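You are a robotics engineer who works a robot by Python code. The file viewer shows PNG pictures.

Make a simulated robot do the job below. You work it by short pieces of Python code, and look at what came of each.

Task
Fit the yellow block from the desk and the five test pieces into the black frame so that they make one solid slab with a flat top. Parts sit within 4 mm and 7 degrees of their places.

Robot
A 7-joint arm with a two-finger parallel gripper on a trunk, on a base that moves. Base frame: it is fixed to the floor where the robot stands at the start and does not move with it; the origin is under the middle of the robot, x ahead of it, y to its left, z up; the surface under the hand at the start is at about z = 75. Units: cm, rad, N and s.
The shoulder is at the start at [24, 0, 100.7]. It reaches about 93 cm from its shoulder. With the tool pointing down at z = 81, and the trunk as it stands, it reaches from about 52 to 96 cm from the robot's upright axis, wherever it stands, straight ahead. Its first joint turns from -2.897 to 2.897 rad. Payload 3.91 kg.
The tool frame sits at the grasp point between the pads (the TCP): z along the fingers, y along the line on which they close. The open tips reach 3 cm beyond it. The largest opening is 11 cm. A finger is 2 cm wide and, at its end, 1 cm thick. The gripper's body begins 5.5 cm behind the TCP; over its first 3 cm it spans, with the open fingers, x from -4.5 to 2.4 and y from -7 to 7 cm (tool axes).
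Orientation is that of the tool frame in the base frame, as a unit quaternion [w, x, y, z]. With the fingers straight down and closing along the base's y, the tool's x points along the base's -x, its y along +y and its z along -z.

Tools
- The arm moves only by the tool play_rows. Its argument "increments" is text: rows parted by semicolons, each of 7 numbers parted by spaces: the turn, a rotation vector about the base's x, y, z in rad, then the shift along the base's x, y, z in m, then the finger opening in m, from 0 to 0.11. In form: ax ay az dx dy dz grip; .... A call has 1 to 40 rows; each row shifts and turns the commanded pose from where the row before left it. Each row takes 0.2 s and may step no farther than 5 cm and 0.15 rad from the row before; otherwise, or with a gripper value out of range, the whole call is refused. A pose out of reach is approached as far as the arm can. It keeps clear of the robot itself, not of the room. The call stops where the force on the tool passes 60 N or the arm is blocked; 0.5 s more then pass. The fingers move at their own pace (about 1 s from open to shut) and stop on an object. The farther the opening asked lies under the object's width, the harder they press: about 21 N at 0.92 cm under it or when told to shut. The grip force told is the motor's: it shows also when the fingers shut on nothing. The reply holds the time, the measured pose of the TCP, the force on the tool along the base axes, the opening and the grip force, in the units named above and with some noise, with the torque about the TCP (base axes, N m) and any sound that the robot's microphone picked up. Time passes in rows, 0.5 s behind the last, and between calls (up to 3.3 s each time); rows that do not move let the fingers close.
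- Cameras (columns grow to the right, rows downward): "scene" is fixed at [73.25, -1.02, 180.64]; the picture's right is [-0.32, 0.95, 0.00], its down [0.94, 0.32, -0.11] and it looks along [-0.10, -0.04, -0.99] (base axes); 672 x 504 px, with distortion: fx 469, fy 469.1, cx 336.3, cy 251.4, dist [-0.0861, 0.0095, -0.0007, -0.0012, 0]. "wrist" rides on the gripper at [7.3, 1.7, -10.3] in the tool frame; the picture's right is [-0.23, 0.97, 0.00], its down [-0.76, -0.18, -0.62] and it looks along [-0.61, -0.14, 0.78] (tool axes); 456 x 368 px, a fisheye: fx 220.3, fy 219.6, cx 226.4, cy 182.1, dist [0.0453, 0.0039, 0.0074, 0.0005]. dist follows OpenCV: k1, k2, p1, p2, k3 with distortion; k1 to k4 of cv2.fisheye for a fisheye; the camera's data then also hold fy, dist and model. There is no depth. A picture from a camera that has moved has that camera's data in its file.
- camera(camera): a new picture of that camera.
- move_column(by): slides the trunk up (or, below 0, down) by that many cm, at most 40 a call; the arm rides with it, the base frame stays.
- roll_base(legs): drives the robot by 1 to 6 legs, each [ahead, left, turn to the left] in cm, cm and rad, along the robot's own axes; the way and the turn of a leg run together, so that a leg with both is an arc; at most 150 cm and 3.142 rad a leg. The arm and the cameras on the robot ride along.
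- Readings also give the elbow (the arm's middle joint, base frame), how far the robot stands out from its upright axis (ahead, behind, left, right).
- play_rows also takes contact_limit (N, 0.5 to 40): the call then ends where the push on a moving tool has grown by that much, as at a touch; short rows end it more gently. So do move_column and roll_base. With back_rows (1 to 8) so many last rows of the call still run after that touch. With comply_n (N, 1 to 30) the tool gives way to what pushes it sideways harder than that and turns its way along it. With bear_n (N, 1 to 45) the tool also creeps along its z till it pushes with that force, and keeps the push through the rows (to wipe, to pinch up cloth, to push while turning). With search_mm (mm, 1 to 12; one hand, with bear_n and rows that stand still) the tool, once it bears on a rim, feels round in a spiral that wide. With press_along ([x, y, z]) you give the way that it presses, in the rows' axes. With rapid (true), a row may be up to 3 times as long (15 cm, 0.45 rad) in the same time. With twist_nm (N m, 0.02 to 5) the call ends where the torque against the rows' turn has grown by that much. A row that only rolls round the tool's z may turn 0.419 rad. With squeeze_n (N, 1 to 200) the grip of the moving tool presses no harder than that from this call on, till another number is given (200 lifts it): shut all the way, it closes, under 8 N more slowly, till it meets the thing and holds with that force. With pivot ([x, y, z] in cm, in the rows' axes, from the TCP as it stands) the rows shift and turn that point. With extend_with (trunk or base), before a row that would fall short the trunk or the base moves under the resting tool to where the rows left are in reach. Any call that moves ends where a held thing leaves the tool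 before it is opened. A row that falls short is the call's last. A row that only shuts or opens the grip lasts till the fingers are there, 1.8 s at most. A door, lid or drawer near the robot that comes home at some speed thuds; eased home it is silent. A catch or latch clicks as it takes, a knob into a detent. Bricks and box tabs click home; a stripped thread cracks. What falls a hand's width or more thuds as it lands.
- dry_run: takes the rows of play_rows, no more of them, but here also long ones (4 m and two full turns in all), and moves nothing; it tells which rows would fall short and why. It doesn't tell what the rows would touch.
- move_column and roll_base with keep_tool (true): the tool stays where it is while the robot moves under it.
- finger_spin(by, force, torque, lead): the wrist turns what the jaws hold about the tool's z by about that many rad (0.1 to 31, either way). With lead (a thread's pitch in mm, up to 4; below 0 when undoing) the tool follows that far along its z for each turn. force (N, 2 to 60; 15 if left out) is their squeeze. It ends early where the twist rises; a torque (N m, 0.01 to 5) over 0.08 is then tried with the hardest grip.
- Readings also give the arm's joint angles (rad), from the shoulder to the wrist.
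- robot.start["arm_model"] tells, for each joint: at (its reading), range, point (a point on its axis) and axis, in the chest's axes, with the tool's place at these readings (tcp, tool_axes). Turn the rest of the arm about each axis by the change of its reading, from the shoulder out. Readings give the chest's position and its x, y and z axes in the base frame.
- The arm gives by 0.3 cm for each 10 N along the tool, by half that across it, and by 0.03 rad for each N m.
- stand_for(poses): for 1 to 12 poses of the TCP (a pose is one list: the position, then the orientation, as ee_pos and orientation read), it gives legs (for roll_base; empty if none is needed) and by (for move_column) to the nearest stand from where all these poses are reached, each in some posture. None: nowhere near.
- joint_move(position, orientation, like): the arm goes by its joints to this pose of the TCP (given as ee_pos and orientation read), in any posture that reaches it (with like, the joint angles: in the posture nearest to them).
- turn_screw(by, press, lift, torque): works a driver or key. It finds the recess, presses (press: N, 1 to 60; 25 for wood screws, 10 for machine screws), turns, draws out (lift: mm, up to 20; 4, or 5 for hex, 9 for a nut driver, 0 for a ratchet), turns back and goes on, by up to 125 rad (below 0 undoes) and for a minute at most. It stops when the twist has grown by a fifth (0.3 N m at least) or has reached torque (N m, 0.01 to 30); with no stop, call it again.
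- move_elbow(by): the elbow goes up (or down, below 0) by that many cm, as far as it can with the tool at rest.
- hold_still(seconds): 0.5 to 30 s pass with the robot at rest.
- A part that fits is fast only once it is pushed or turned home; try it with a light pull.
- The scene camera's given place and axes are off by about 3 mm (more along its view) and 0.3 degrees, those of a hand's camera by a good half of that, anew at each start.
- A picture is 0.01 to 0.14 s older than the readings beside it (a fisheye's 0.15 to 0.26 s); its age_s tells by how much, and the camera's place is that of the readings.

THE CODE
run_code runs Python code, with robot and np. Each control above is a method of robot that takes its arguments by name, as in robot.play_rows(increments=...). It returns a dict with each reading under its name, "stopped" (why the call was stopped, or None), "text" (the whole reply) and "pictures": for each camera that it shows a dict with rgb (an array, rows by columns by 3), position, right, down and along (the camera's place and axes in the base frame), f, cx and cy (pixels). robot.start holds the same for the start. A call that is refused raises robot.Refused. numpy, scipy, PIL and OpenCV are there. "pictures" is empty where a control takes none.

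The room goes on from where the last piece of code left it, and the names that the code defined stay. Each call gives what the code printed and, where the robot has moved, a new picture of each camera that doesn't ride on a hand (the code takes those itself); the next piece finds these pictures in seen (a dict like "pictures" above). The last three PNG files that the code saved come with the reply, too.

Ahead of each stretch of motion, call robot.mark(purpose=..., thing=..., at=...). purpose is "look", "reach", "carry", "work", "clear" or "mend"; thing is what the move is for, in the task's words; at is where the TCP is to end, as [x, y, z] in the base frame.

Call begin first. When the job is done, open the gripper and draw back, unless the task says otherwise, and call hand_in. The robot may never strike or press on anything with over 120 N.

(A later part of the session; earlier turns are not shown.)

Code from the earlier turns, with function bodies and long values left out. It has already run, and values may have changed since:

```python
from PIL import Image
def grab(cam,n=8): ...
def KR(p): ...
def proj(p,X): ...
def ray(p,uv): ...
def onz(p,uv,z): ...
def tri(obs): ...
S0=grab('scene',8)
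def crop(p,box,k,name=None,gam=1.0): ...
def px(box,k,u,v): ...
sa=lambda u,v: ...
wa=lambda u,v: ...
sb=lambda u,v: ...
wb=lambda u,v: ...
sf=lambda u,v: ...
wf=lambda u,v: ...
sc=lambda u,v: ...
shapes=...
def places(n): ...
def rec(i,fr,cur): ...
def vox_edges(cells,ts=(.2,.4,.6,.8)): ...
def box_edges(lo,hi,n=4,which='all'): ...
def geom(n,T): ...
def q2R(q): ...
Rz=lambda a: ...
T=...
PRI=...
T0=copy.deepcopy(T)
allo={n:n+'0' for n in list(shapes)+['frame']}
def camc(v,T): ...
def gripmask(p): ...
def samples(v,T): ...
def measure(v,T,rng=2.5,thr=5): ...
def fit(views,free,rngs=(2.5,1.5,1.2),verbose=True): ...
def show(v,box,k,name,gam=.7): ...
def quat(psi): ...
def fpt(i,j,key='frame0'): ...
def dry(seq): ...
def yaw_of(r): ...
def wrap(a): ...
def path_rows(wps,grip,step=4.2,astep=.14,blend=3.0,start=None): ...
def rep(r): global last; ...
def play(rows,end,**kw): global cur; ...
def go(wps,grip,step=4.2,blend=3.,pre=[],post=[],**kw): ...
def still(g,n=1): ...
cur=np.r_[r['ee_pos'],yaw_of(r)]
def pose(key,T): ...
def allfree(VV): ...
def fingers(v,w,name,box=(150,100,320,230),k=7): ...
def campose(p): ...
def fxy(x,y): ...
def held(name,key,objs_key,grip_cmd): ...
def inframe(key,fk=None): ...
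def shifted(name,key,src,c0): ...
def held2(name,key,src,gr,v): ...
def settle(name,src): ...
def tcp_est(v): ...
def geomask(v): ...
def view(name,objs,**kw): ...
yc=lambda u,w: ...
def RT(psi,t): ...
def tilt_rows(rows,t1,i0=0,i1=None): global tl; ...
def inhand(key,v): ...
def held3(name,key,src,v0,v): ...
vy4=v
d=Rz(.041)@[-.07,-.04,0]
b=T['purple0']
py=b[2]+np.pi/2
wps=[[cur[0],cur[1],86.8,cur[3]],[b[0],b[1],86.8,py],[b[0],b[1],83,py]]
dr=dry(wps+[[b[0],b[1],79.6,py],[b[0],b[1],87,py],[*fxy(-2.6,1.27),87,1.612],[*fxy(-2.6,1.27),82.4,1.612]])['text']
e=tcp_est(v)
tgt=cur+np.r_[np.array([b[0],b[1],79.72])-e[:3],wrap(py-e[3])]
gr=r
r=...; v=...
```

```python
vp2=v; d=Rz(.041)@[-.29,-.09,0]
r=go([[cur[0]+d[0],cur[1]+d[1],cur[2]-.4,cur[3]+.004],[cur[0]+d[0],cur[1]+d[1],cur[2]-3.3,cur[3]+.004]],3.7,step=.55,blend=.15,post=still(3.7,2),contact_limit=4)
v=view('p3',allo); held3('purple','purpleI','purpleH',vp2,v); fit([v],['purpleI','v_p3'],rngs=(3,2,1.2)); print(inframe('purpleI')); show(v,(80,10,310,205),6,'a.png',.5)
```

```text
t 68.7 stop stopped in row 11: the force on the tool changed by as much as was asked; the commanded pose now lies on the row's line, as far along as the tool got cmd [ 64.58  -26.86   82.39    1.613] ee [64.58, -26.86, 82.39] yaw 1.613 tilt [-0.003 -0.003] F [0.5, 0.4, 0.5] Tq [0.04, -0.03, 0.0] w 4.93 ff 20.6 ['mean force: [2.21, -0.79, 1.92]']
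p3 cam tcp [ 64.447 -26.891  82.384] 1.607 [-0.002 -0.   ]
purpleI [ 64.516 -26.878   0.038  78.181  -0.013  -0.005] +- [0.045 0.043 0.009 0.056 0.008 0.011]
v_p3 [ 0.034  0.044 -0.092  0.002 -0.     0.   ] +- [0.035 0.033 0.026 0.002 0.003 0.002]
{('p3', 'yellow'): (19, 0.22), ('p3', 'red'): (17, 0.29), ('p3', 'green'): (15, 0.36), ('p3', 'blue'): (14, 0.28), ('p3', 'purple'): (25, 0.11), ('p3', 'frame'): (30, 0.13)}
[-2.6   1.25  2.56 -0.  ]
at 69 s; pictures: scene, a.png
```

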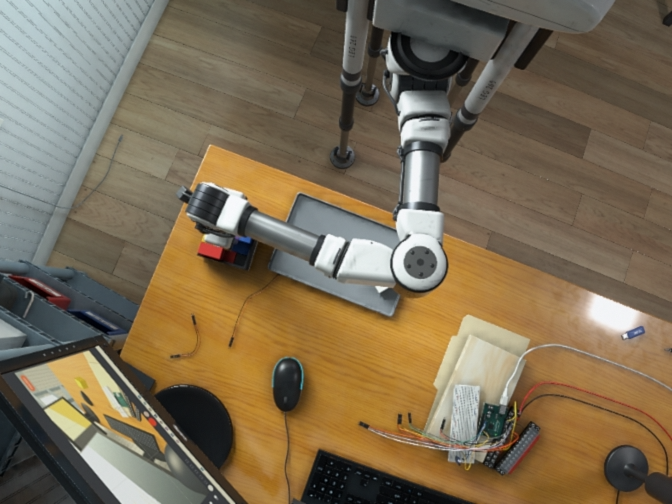

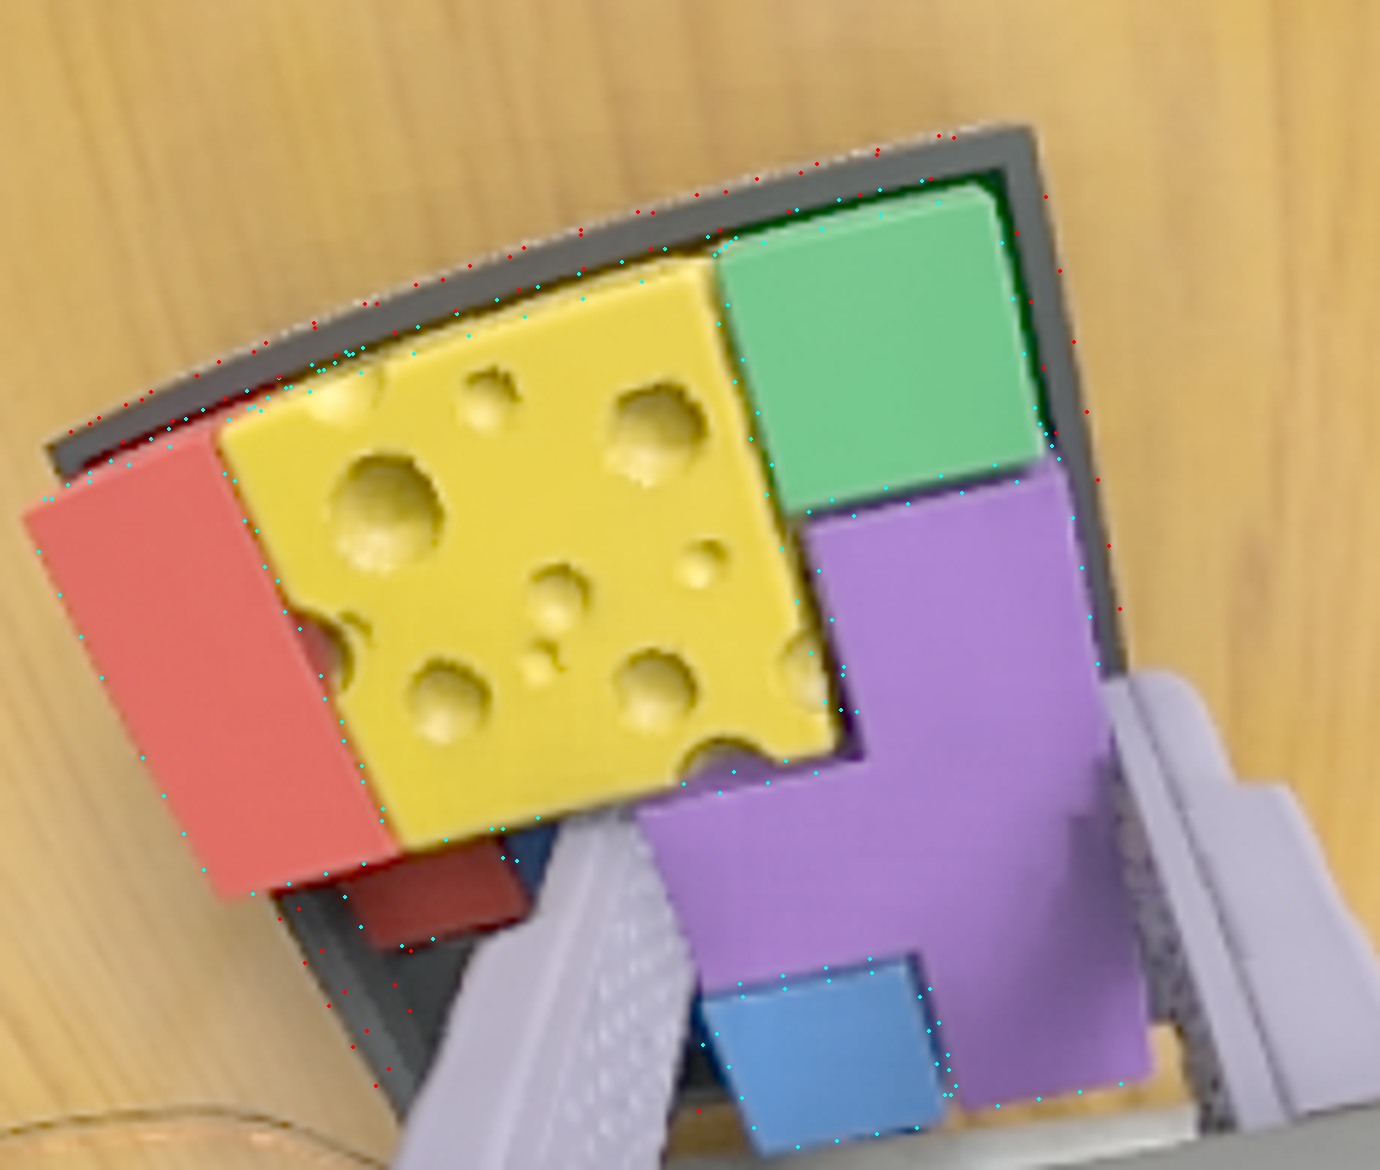

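```python
vp3=v; settle('purple','purpleI'); b=T['white0']; py=b[2]+np.pi/2
wps=[[cur[0],cur[1],86.8,cur[3]],[b[0],b[1],86.8,py],[b[0],b[1],83.2,py]]
robot.mark(purpose='clear',thing='purple test piece',at=[cur[0],cur[1],86])
r=play(still(5.9),cur)
robot.mark(purpose='reach',thing='white test piece',at=[b[0],b[1],80.3])
rows=path_rows(wps,6.6,blend=2.2); rows=[' '.join(x.split()[:6]+['0.059']) for x in rows[:2]]+rows[2:]
r=play(rows+still(6.6,2),wps[-1])
v=view('w1',allo); fit([v],['v_w1'],rngs=(3,2,1.2)); show(v,(0,0,456,260),3,'a.png'); print(tcp_est(v),b)
S2=grab('scene',8); vs2=dict(name='S2',pic=S2,objs=dict(allo),skip=('white',)); show(vs2,(190,198,280,278),10,'b.png',.6)
```

```text
t 69.4 stop None cmd [ 64.58  -26.86   82.39    1.613] ee [64.58, -26.86, 82.39] yaw 1.613 tilt [-0.003 -0.003] F [-0.9, -0.9, 0.5] Tq [0.03, 0.03, 0.01] w 5.93 ff 0.0 ['mean force: [0.46, -0.07, 0.24]']
t 72.5 stop None cmd [64.477  6.812 83.2    0.863] ee [64.32, 6.87, 82.99] yaw 0.867 tilt [ 0.001 -0.002] F [-0.5, -0.1, 0.3] Tq [-0.02, -0.03, 0.0] w 6.64 ff 0.0 ['mean force: [0.17, -0.3, 0.07]']
w1 cam tcp [64.399  6.884 83.027] 0.862 [ 0.003 -0.003]
v_w1 [-0.072 -0.035  0.055 -0.001  0.002  0.   ] +- [0.056 0.058 0.047 0.003 0.003 0.003]
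{('w1', 'white'): (40, 0.12)}
[64.31  6.84 83.07  0.86] [64.48  6.81 -0.71]
at 73 s; pictures: scene, a.png, b.png
```

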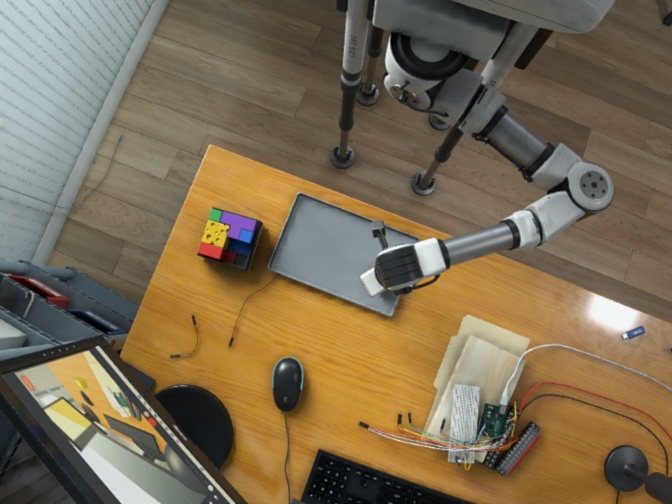

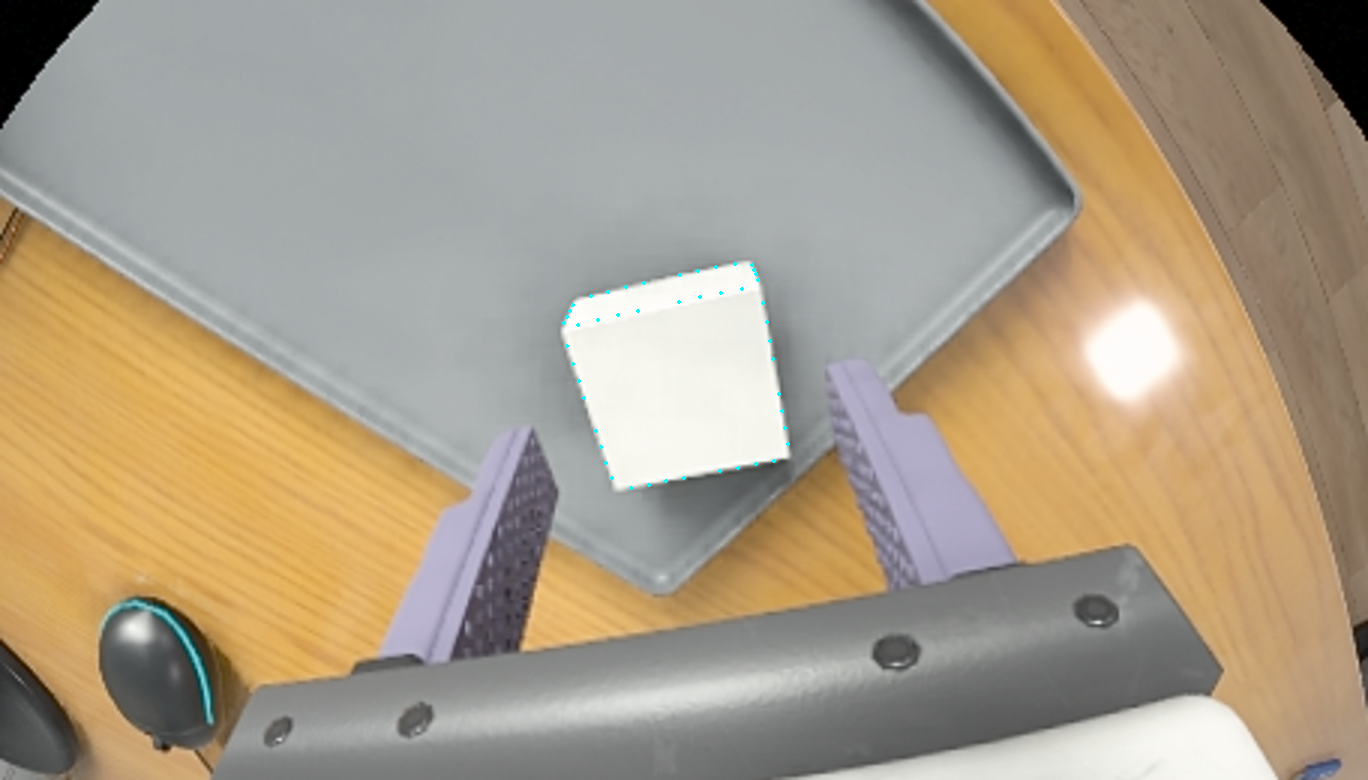

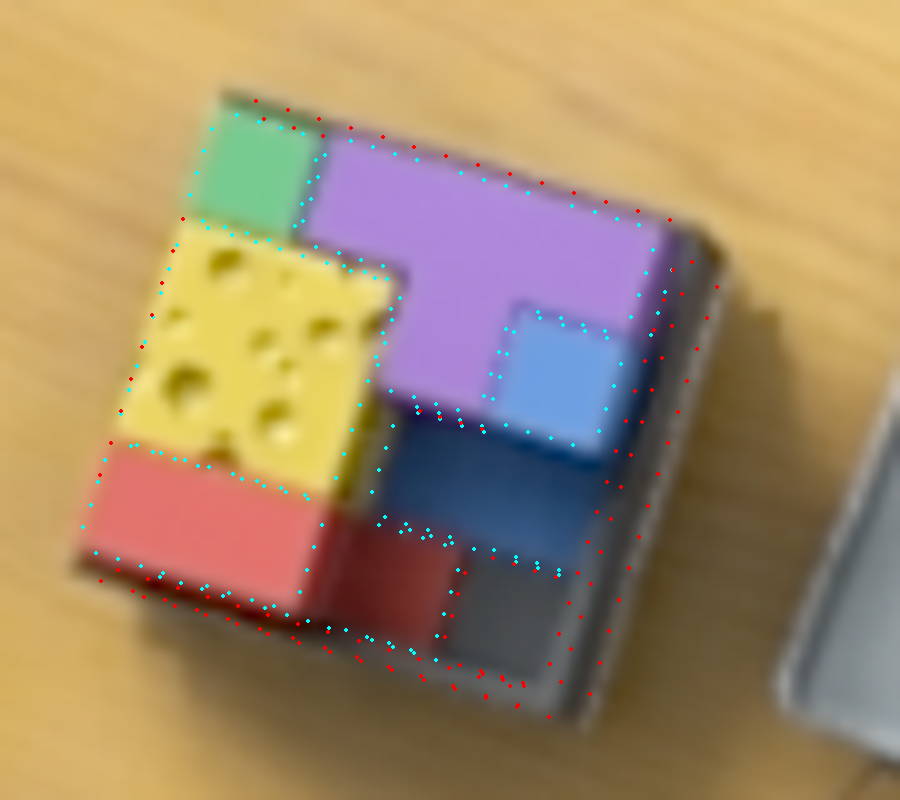

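```python
e=tcp_est(v); tgt=cur+np.r_[np.array([b[0],b[1],80.27])-e[:3],wrap(py-e[3])]
r=go([tgt],6.6,step=2.2,post=still(3.7)); gr=r
if 4.6<r['gripper_width']<5.2:
    xy=fxy(2.56,2.56); fy=T['frame0'][2]+np.pi/2
    robot.mark(purpose='carry',thing='white test piece',at=[*xy,83.8])
    r=go([[cur[0],cur[1],88,cur[3]],[*xy,88,fy],[*xy,86.1,fy]],3.7,step=3.6,blend=3,post=still(3.7,2))
    v=view('w2',allo); held2('white','whiteH','white0',gr,v); show(v,(0,0,456,260),3,'a.png',.8)
    fit([v],['whiteH','v_w2'],rngs=(3.5,2,1.2)); print(inframe('whiteH'),tcp_est(v),*inhand('whiteH',v)); show(v,(150,10,340,200),6,'b.png',.8)
```

```text
t 74.5 stop None cmd [64.643  6.78  80.401  0.864] ee [64.63, 6.72, 80.61] yaw 0.867 tilt [ 0.001 -0.002] F [-0.6, -0.6, -0.4] Tq [0.03, -0.02, 0.07] w 4.93 ff 20.4 []
t 77.8 stop None cmd [ 69.622 -25.358  86.1     1.612] ee [69.43, -25.31, 86.05] yaw 1.613 tilt [0.003 0.   ] F [0.4, -0.5, -0.8] Tq [0.0, -0.04, -0.02] w 4.93 ff 21.3 ['mean force: [-0.13, 0.1, -0.78]']
w2 cam tcp [ 69.511 -25.316  86.144] 1.611 [0.003 0.001]
whiteH [ 69.468 -25.24    0.042  81.049  -0.023  -0.008] +- [0.031 0.025 0.007 0.049 0.008 0.012]
v_w2 [-0.052 -0.004 -0.045  0.002  0.003  0.001] +- [0.053 0.049 0.027 0.003 0.003 0.002]
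{('w2', 'yellow'): (11, 0.25), ('w2', 'red'): (8, 0.18), ('w2', 'green'): (2, 0.45), ('w2', 'blue'): (5, 0.18), ('w2', 'purple'): (26, 0.1), ('w2', 'white'): (37, 0.14), ('w2', 'frame'): (17, 0.09)}
[2.41 2.68 5.43 0.  ] [ 69.42 -25.3   86.11   1.61] [-0.035 -0.044  5.063] [[-0.001 -1.    -0.027]
 [-1.     0.001  0.006]
 [-0.006  0.027 -1.   ]]
at 78 s; pictures: scene, a.png, b.png
```

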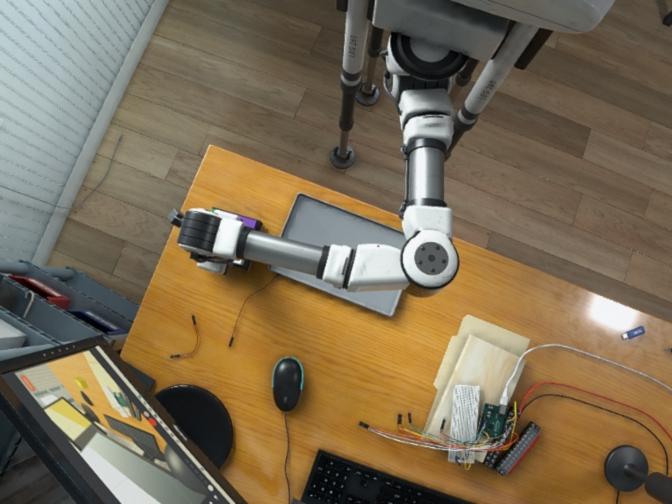

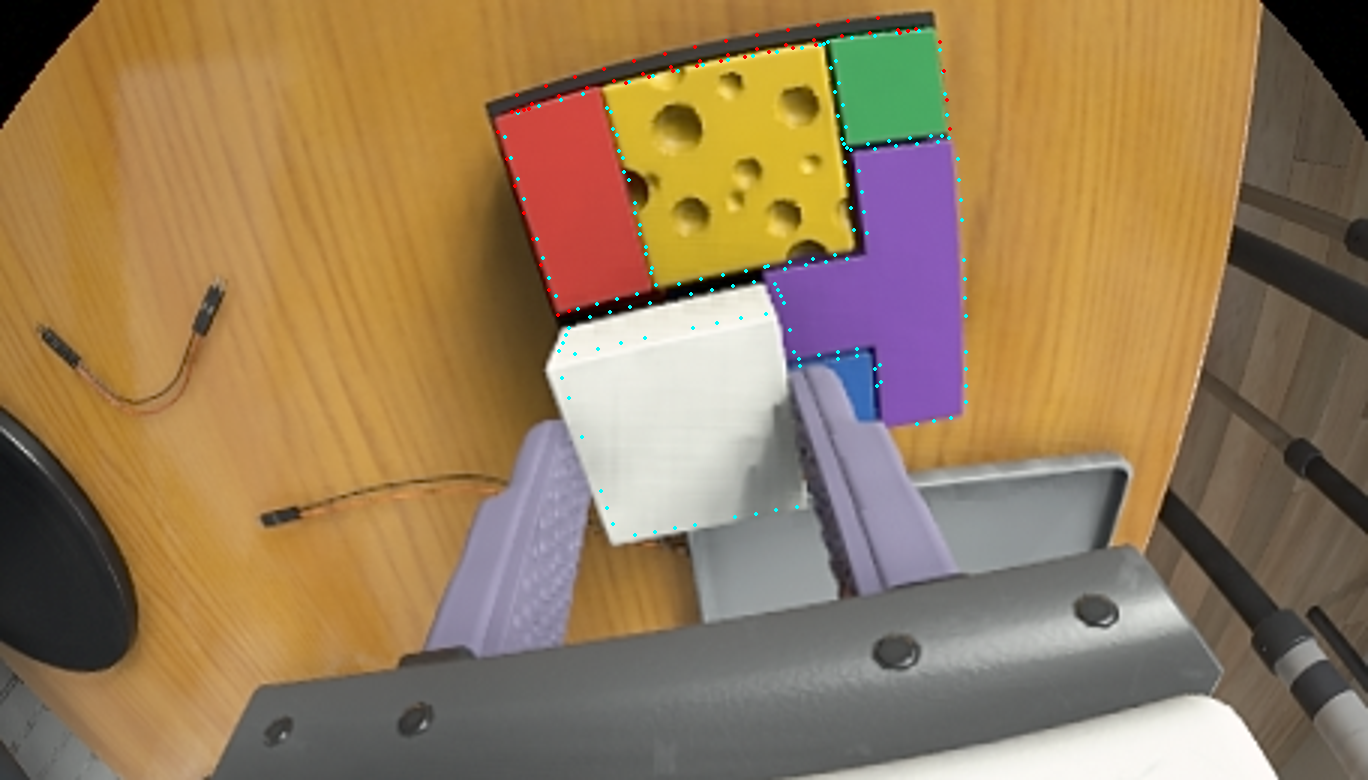

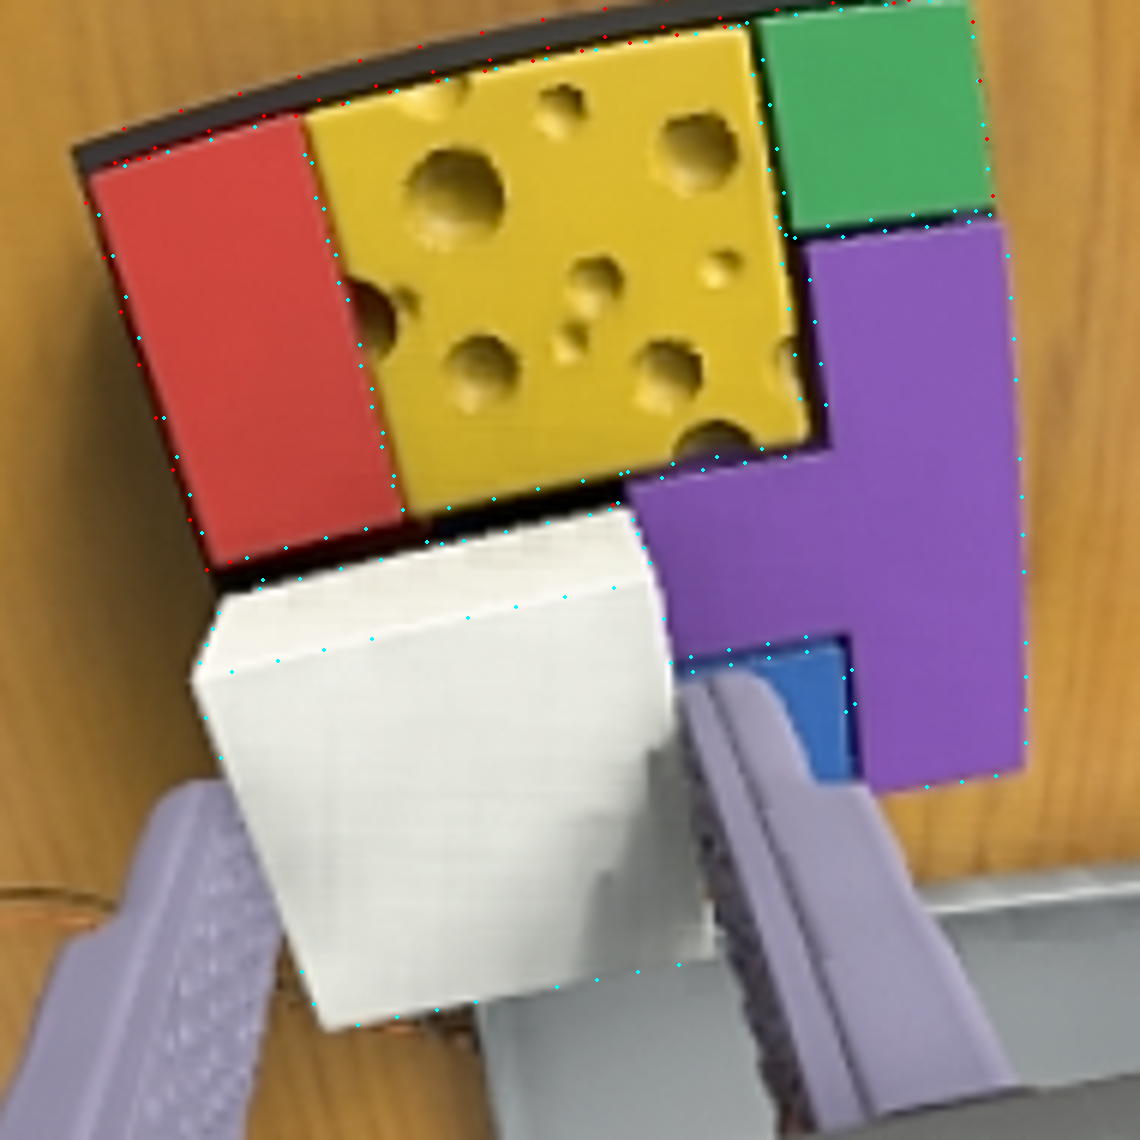

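```python
vw2=v; d=Rz(.041)@[.15,-.12,0]
r=go([[cur[0]+d[0],cur[1]+d[1],cur[2]-.12,cur[3]],[cur[0]+d[0],cur[1]+d[1],cur[2]-2.3,cur[3]]],3.7,step=.45,blend=.1,post=still(3.7,2),contact_limit=3)
v=view('w3',allo); held3('white','whiteI','whiteH',vw2,v); fit([v],['whiteI','v_w3'],rngs=(3,2,1.2)); print(inframe('whiteI'),tcp_est(v)); show(v,(140,0,350,200),6,'a.png',.8)
```

```text
t 80.0 stop None cmd [ 69.776 -25.471  83.8     1.612] ee [69.62, -25.35, 83.79] yaw 1.613 tilt [0.003 0.   ] F [-0.5, 0.0, -0.2] Tq [0.03, 0.01, -0.01] w 4.93 ff 21.2 ['mean force: [0.51, -0.06, 0.1]']
w3 cam tcp [ 69.801 -25.503  83.778] 1.612 [0.003 0.001]
whiteI [ 69.64  -25.485   0.045  78.754  -0.016  -0.008] +- [0.03  0.04  0.007 0.056 0.008 0.01 ]
v_w3 [-0.127  0.015 -0.049  0.002  0.005  0.001] +- [0.044 0.039 0.025 0.003 0.003 0.001]
{('w3', 'yellow'): (15, 0.29), ('w3', 'red'): (7, 0.18), ('w3', 'green'): (15, 0.13), ('w3', 'purple'): (29, 0.21), ('w3', 'white'): (24, 0.11), ('w3', 'frame'): (19, 0.15)}
[2.57 2.43 3.13 0.  ] [ 69.62 -25.47  83.74   1.61]
at 80 s; pictures: scene, a.png
```

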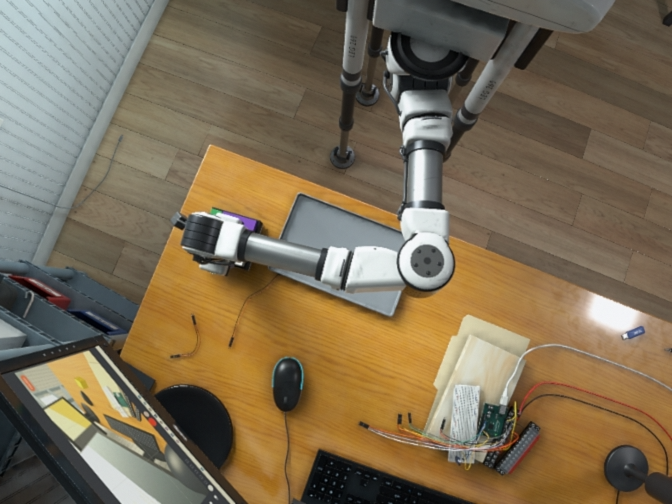

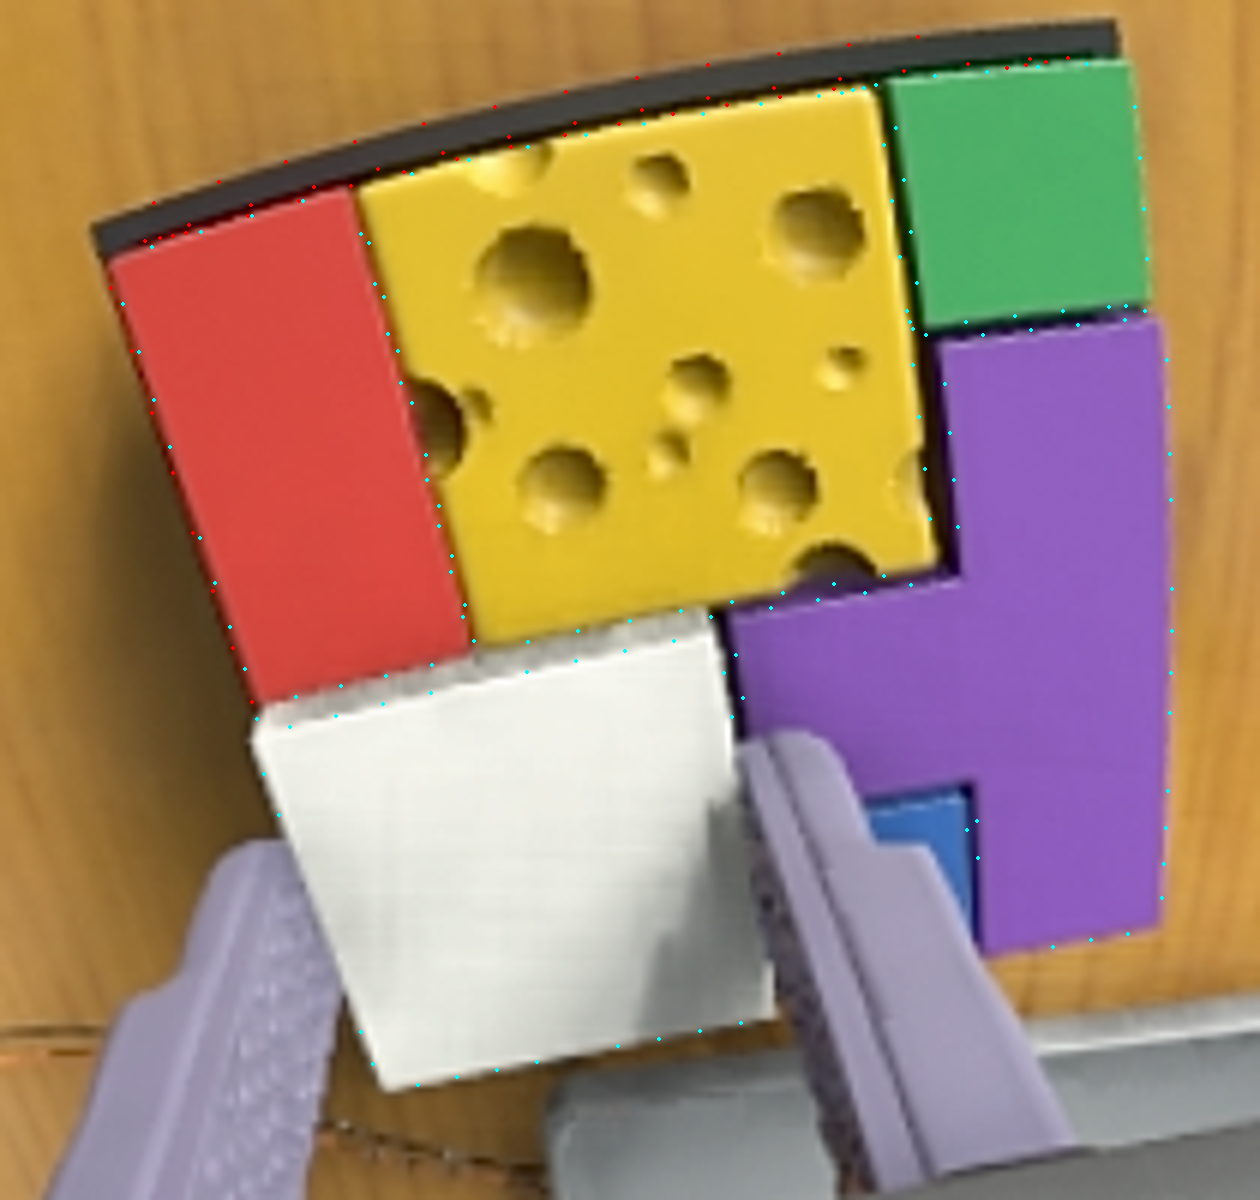

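```python
vw3=v
robot.mark(purpose='clear',thing='white test piece',at=[cur[0],cur[1],cur[2]])
r=play(still(6.0,3),cur); print(r['text'])
T['whiteF']=T['whiteI'].copy(); T['whiteF'][3:]=[78.18,0,0]; T0['whiteF']=T['whiteF'].copy(); PRI['whiteF']=np.array([.3,.3,.05,.5,.1,.1]); allo['white']='whiteF'
v=view('w4',allo); fit([v],['whiteF','v_w4'],rngs=(3,2,1.2)); print(inframe('whiteF')); show(v,(140,0,350,200),6,'a.png',.8)
```

```text
t 81.0 stop None cmd [ 69.776 -25.471  83.8     1.612] ee [69.62, -25.35, 83.79] yaw 1.613 tilt [0.003 0.   ] F [-1.2, 0.3, -0.6] Tq [-0.03, -0.04, 0.01] w 6.02 ff 0.1 ['mean force: [-0.16, 0.08, 0.26]']
time_s: 81.0
ee_pos: [69.62, -25.35, 83.79]
orientation: [-0.001, 0.722, -0.692, 0.001]
contact_force: [-1.2, 0.3, -0.6]
mean force: [-0.16, 0.08, 0.26]
wrist_torque: [-0.03, -0.04, 0.01]
gripper_width: 6.02
finger_force: 0.1
joint angles: [-0.386, 1.709, 1.578, 1.883, 1.443, 1.52, 0.035]
elbow: [63.45, 10.28, 105.62]
joints allow a turn about the tool's z of: [2.967, -3.142]
trunk travel left (down, up): [-52.2, 16.0]
robot x, y, heading: [4.6, 0.03, -0.001]
stands out: [70.4, 34.0, 34.0, 35.6]
chest position: [19.0, 0.02, 100.8]
chest axes: [[1.0, 0.0, 0.0], [0.0, 1.0, 0.0], [0.0, 0.0, 1.0]]
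w4 cam tcp [ 69.799 -25.502  83.779] 1.612 [0.002 0.001]
whiteF [ 69.679 -25.471   0.04   78.218  -0.012  -0.015] +- [0.045 0.052 0.008 0.066 0.013 0.019]
v_w4 [-0.146  0.035  0.006  0.001  0.003  0.002] +- [0.045 0.041 0.025 0.003 0.003 0.002]
{('w4', 'yellow'): (15, 0.22), ('w4', 'red'): (3, 0.33), ('w4', 'green'): (15, 0.17), ('w4', 'blue'): (1, 1.02), ('w4', 'purple'): (29, 0.21), ('w4', 'white'): (23, 0.08), ('w4', 'frame'): (24, 0.13)}
[ 2.61  2.44  2.6  -0.  ]
at 81 s; pictures: scene, a.png
```

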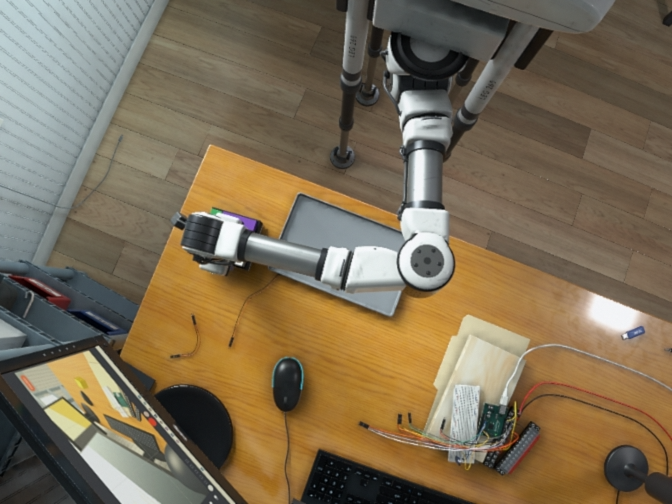

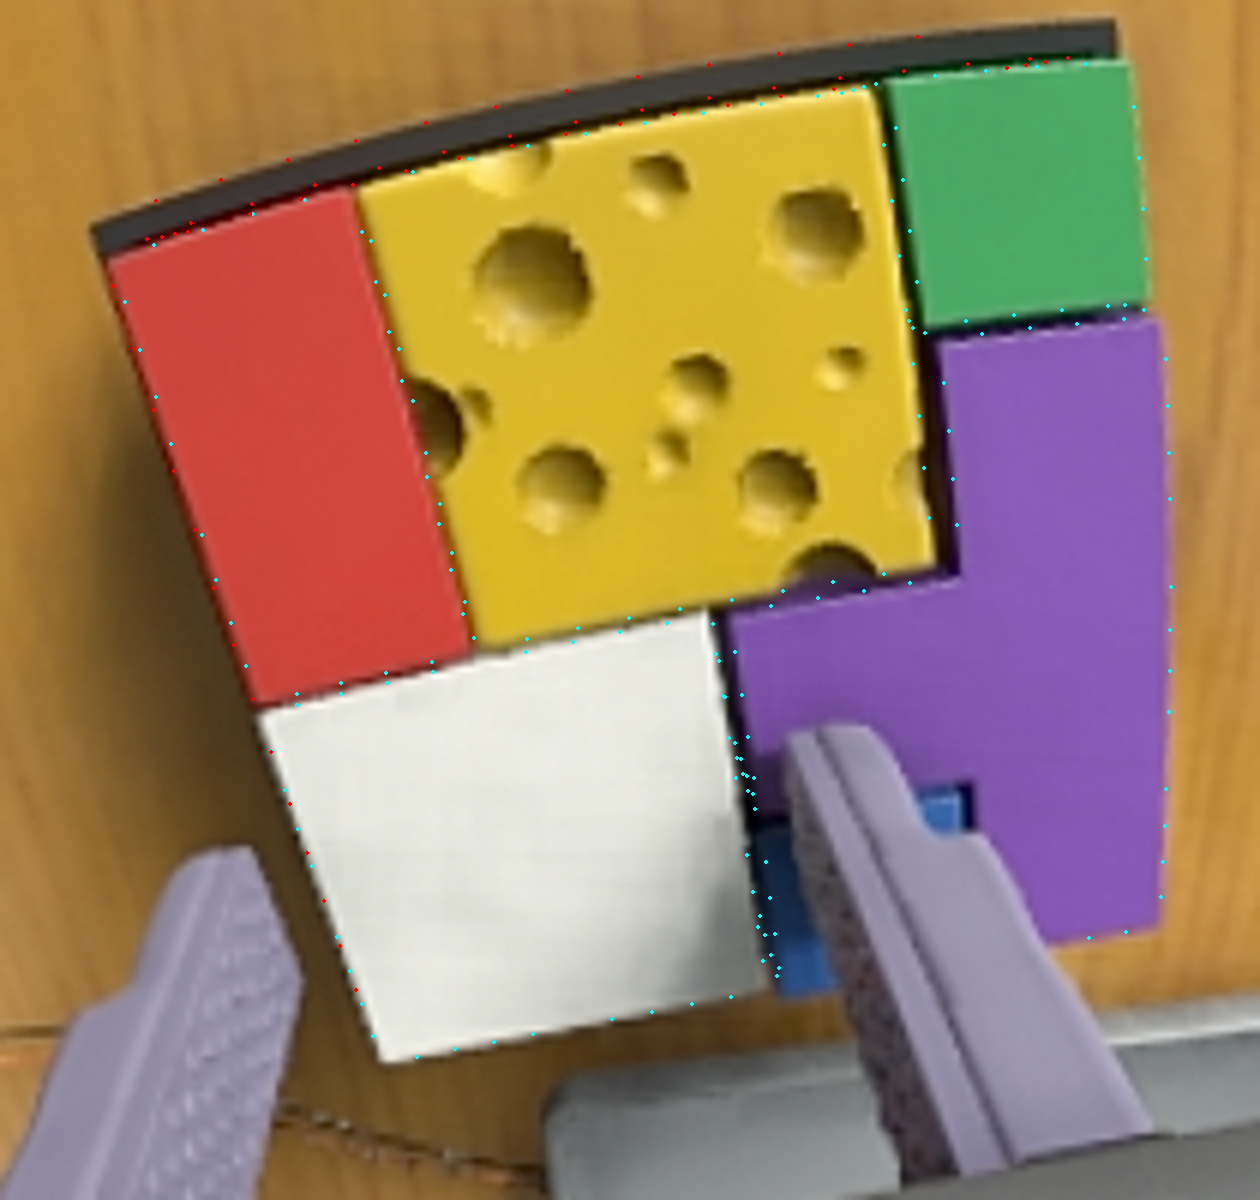

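```python
vw4=v
robot.mark(purpose='clear',thing='black frame',at=[60,-10,95])
r=go([[cur[0],cur[1],89,cur[3]],[60,-10,95,.4]],11,blend=3,post=still(11,1))
v=view('end',allo); S3=grab('scene',8); vs3=dict(name='S3',pic=S3,objs=dict(allo))
fit([v],['v_end'],rngs=(3,2,1.2),verbose=False)
keys=[allo[n] for n in shapes]
for k in keys: PRI[k][3]=.5
fit([vp3,vw2,vw4,v,vs3],keys+['v_end','v_w4','v_w2','v_p3'],rngs=(1.5,1.2))
nom={'yellow':(0,-1),'red':(1.5,-1),'green':(-1.5,-1.5),'blue':(-.5,1.5),'purple':(-1,.5),'white':(1,1)}
for n in shapes:
    f=inframe(allo[n]); hh=T['ydim'][2] if n=='yellow' else T['h'][0]*(1 if n in('purple','white') else 2)
    print(n,'off cm',f[:2]-np.array(nom[n])*2.55,'yaw deg %.1f'%np.degrees((f[3]+np.pi/4)%(np.pi/2)-np.pi/4),'top z %.2f'%(T[allo[n]][3]+hh))
c=proj(camc(v,T),[67.2,-28,78])[0].astype(int); crop(v['pic'],(c[0]-60,c[1]-60,c[0]+60,c[1]+60),8,'a.png',.7); crop(S3,(190,198,280,278),10,'b.png',.7)
Image.fromarray(np.clip(np.abs(S3['rgb'].astype(int)-S0['rgb'])*3,0,255).astype(np.uint8)).save('c.png')
```

```text
t 84.0 stop None cmd [ 60.  -10.   95.    0.4] ee [59.84, -10.0, 95.05] yaw 0.399 tilt [ 0.    -0.002] F [-0.9, -0.1, -0.6] Tq [0.04, 0.0, -0.01] w 11.01 ff 0.1 []
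end cam tcp [ 59.9   -10.018  95.131] 0.394 [-0.001 -0.002]
yellowF [ 67.358 -30.611  -1.525  75.746] +- [0.011 0.011 0.004 0.031]
redF [ 71.081 -30.454   3.185  75.765] +- [0.022 0.018 0.007 0.038]
greenF [ 63.586 -32.028   0.039  75.735] +- [0.012 0.011 0.01  0.035]
blueF [ 65.737 -24.207   1.607  75.716] +- [0.021 0.024 0.02  0.036]
purpleF [ 64.486 -26.826   0.04   78.07 ] +- [0.013 0.012 0.003 0.033]
whiteF [ 69.675 -25.438   0.042  78.134  -0.01   -0.006] +- [0.033 0.052 0.009 0.053 0.021 0.016]
v_end [ 0.087 -0.061 -0.106  0.002 -0.001  0.003] +- [0.068 0.068 0.075 0.002 0.002 0.002]
v_w4 [-0.17   0.048 -0.012 -0.     0.002 -0.001] +- [0.046 0.041 0.029 0.003 0.003 0.002]
v_w2 [-0.062  0.01  -0.044  0.001  0.002  0.001] +- [0.041 0.042 0.021 0.002 0.002 0.002]
v_p3 [ 0.017  0.059 -0.057 -0.    -0.002  0.001] +- [0.034 0.032 0.028 0.002 0.002 0.002]
{('p3', 'yellow'): (17, 0.2), ('p3', 'red'): (17, 0.12), ('p3', 'green'): (10, 0.1), ('p3', 'blue'): (12, 0.14), ('p3', 'purple'): (23, 0.12), ('p3', 'frame'): (28, 0.1), ('w2', 'yellow'): (15, 0.11), ('w2', 'red'): (7, 0.09), ('w2', 'green'): (11, 0.06), ('w2', 'blue'): (5, 0.4), ('w2', 'purple'): (37, 0.1), ('w2', 'white'): (37, 0.15), ('w2', 'frame'): (19, 0.08), ('w4', 'yellow'): (13, 0.13), ('w4', 'red'): (3, 0.06), ('w4', 'green'): (14, 0.12), ('w4', 'purple'): (31, 0.08), ('w4', 'white'): (18, 0.07), ('w4', 'frame'): (25, 0.12), ('end', 'yellow'): (8, 0.26), ('end', 'red'): (12, 0.1), ('end', 'green'): (12, 0.27), ('end', 'blue'): (8, 0.13), ('end', 'purple'): (22, 0.34), ('end', 'white'): (17, 0.11), ('end', 'frame'): (81, 0.17), ('S3', 'yellow'): (16, 0.23), ('S3', 'red'): (10, 0.66), ('S3', 'green'): (4, 0.06), ('S3', 'purple'): (1, 0.01), ('S3', 'white'): (8, 0.21), ('S3', 'frame'): (21, 0.22)}
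yellow off cm [ 0.08 -0.05] yaw deg 0.3 top z 80.66
red off cm [-0.02 -0.04] yaw deg 0.1 top z 80.73
green off cm [ 0.08 -0.03] yaw deg -0.1 top z 80.70
blue off cm [0.   0.04] yaw deg -0.3 top z 80.68
purple off cm [-0.08  0.03] yaw deg -0.1 top z 80.55
white off cm [ 0.06 -0.07] yaw deg 0.1 top z 80.62
at 84 s; pictures: scene, a.png, b.png, c.png
```

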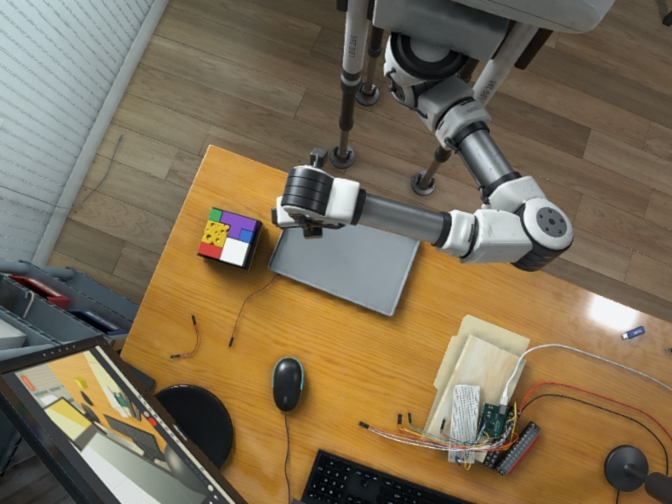

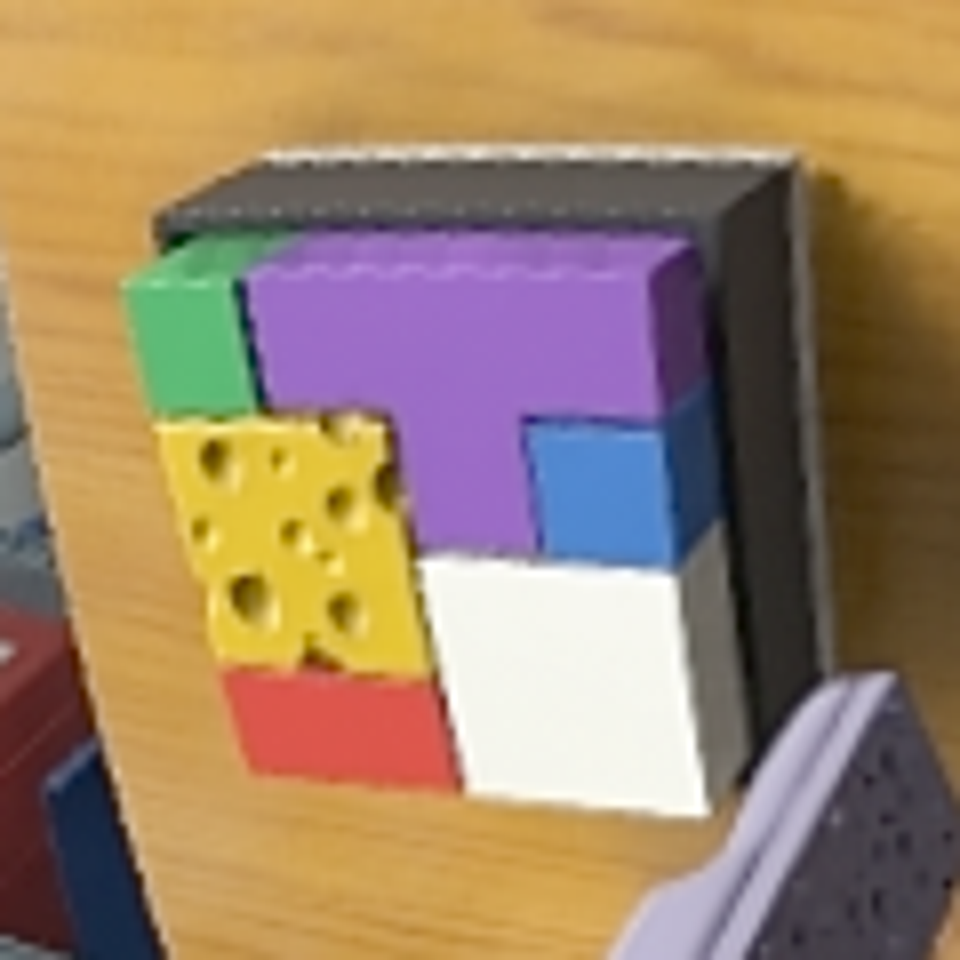

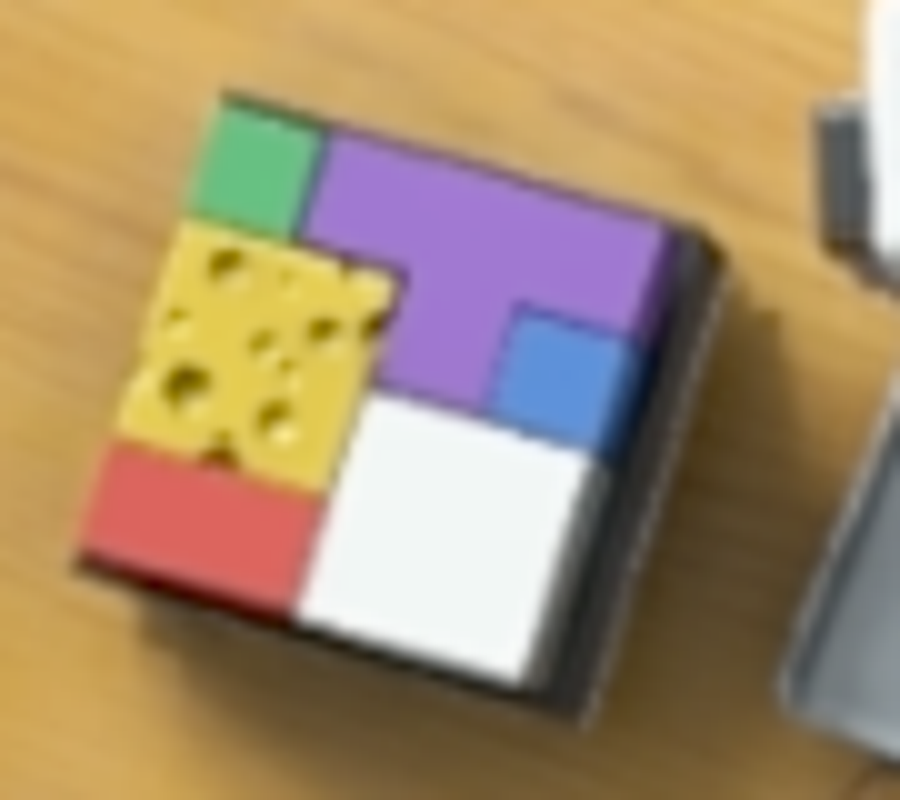

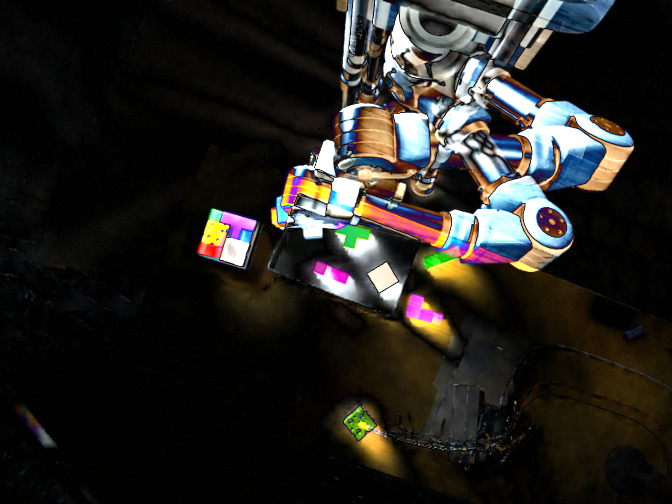

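Request:
hand_in()

```text
Handed in.
```

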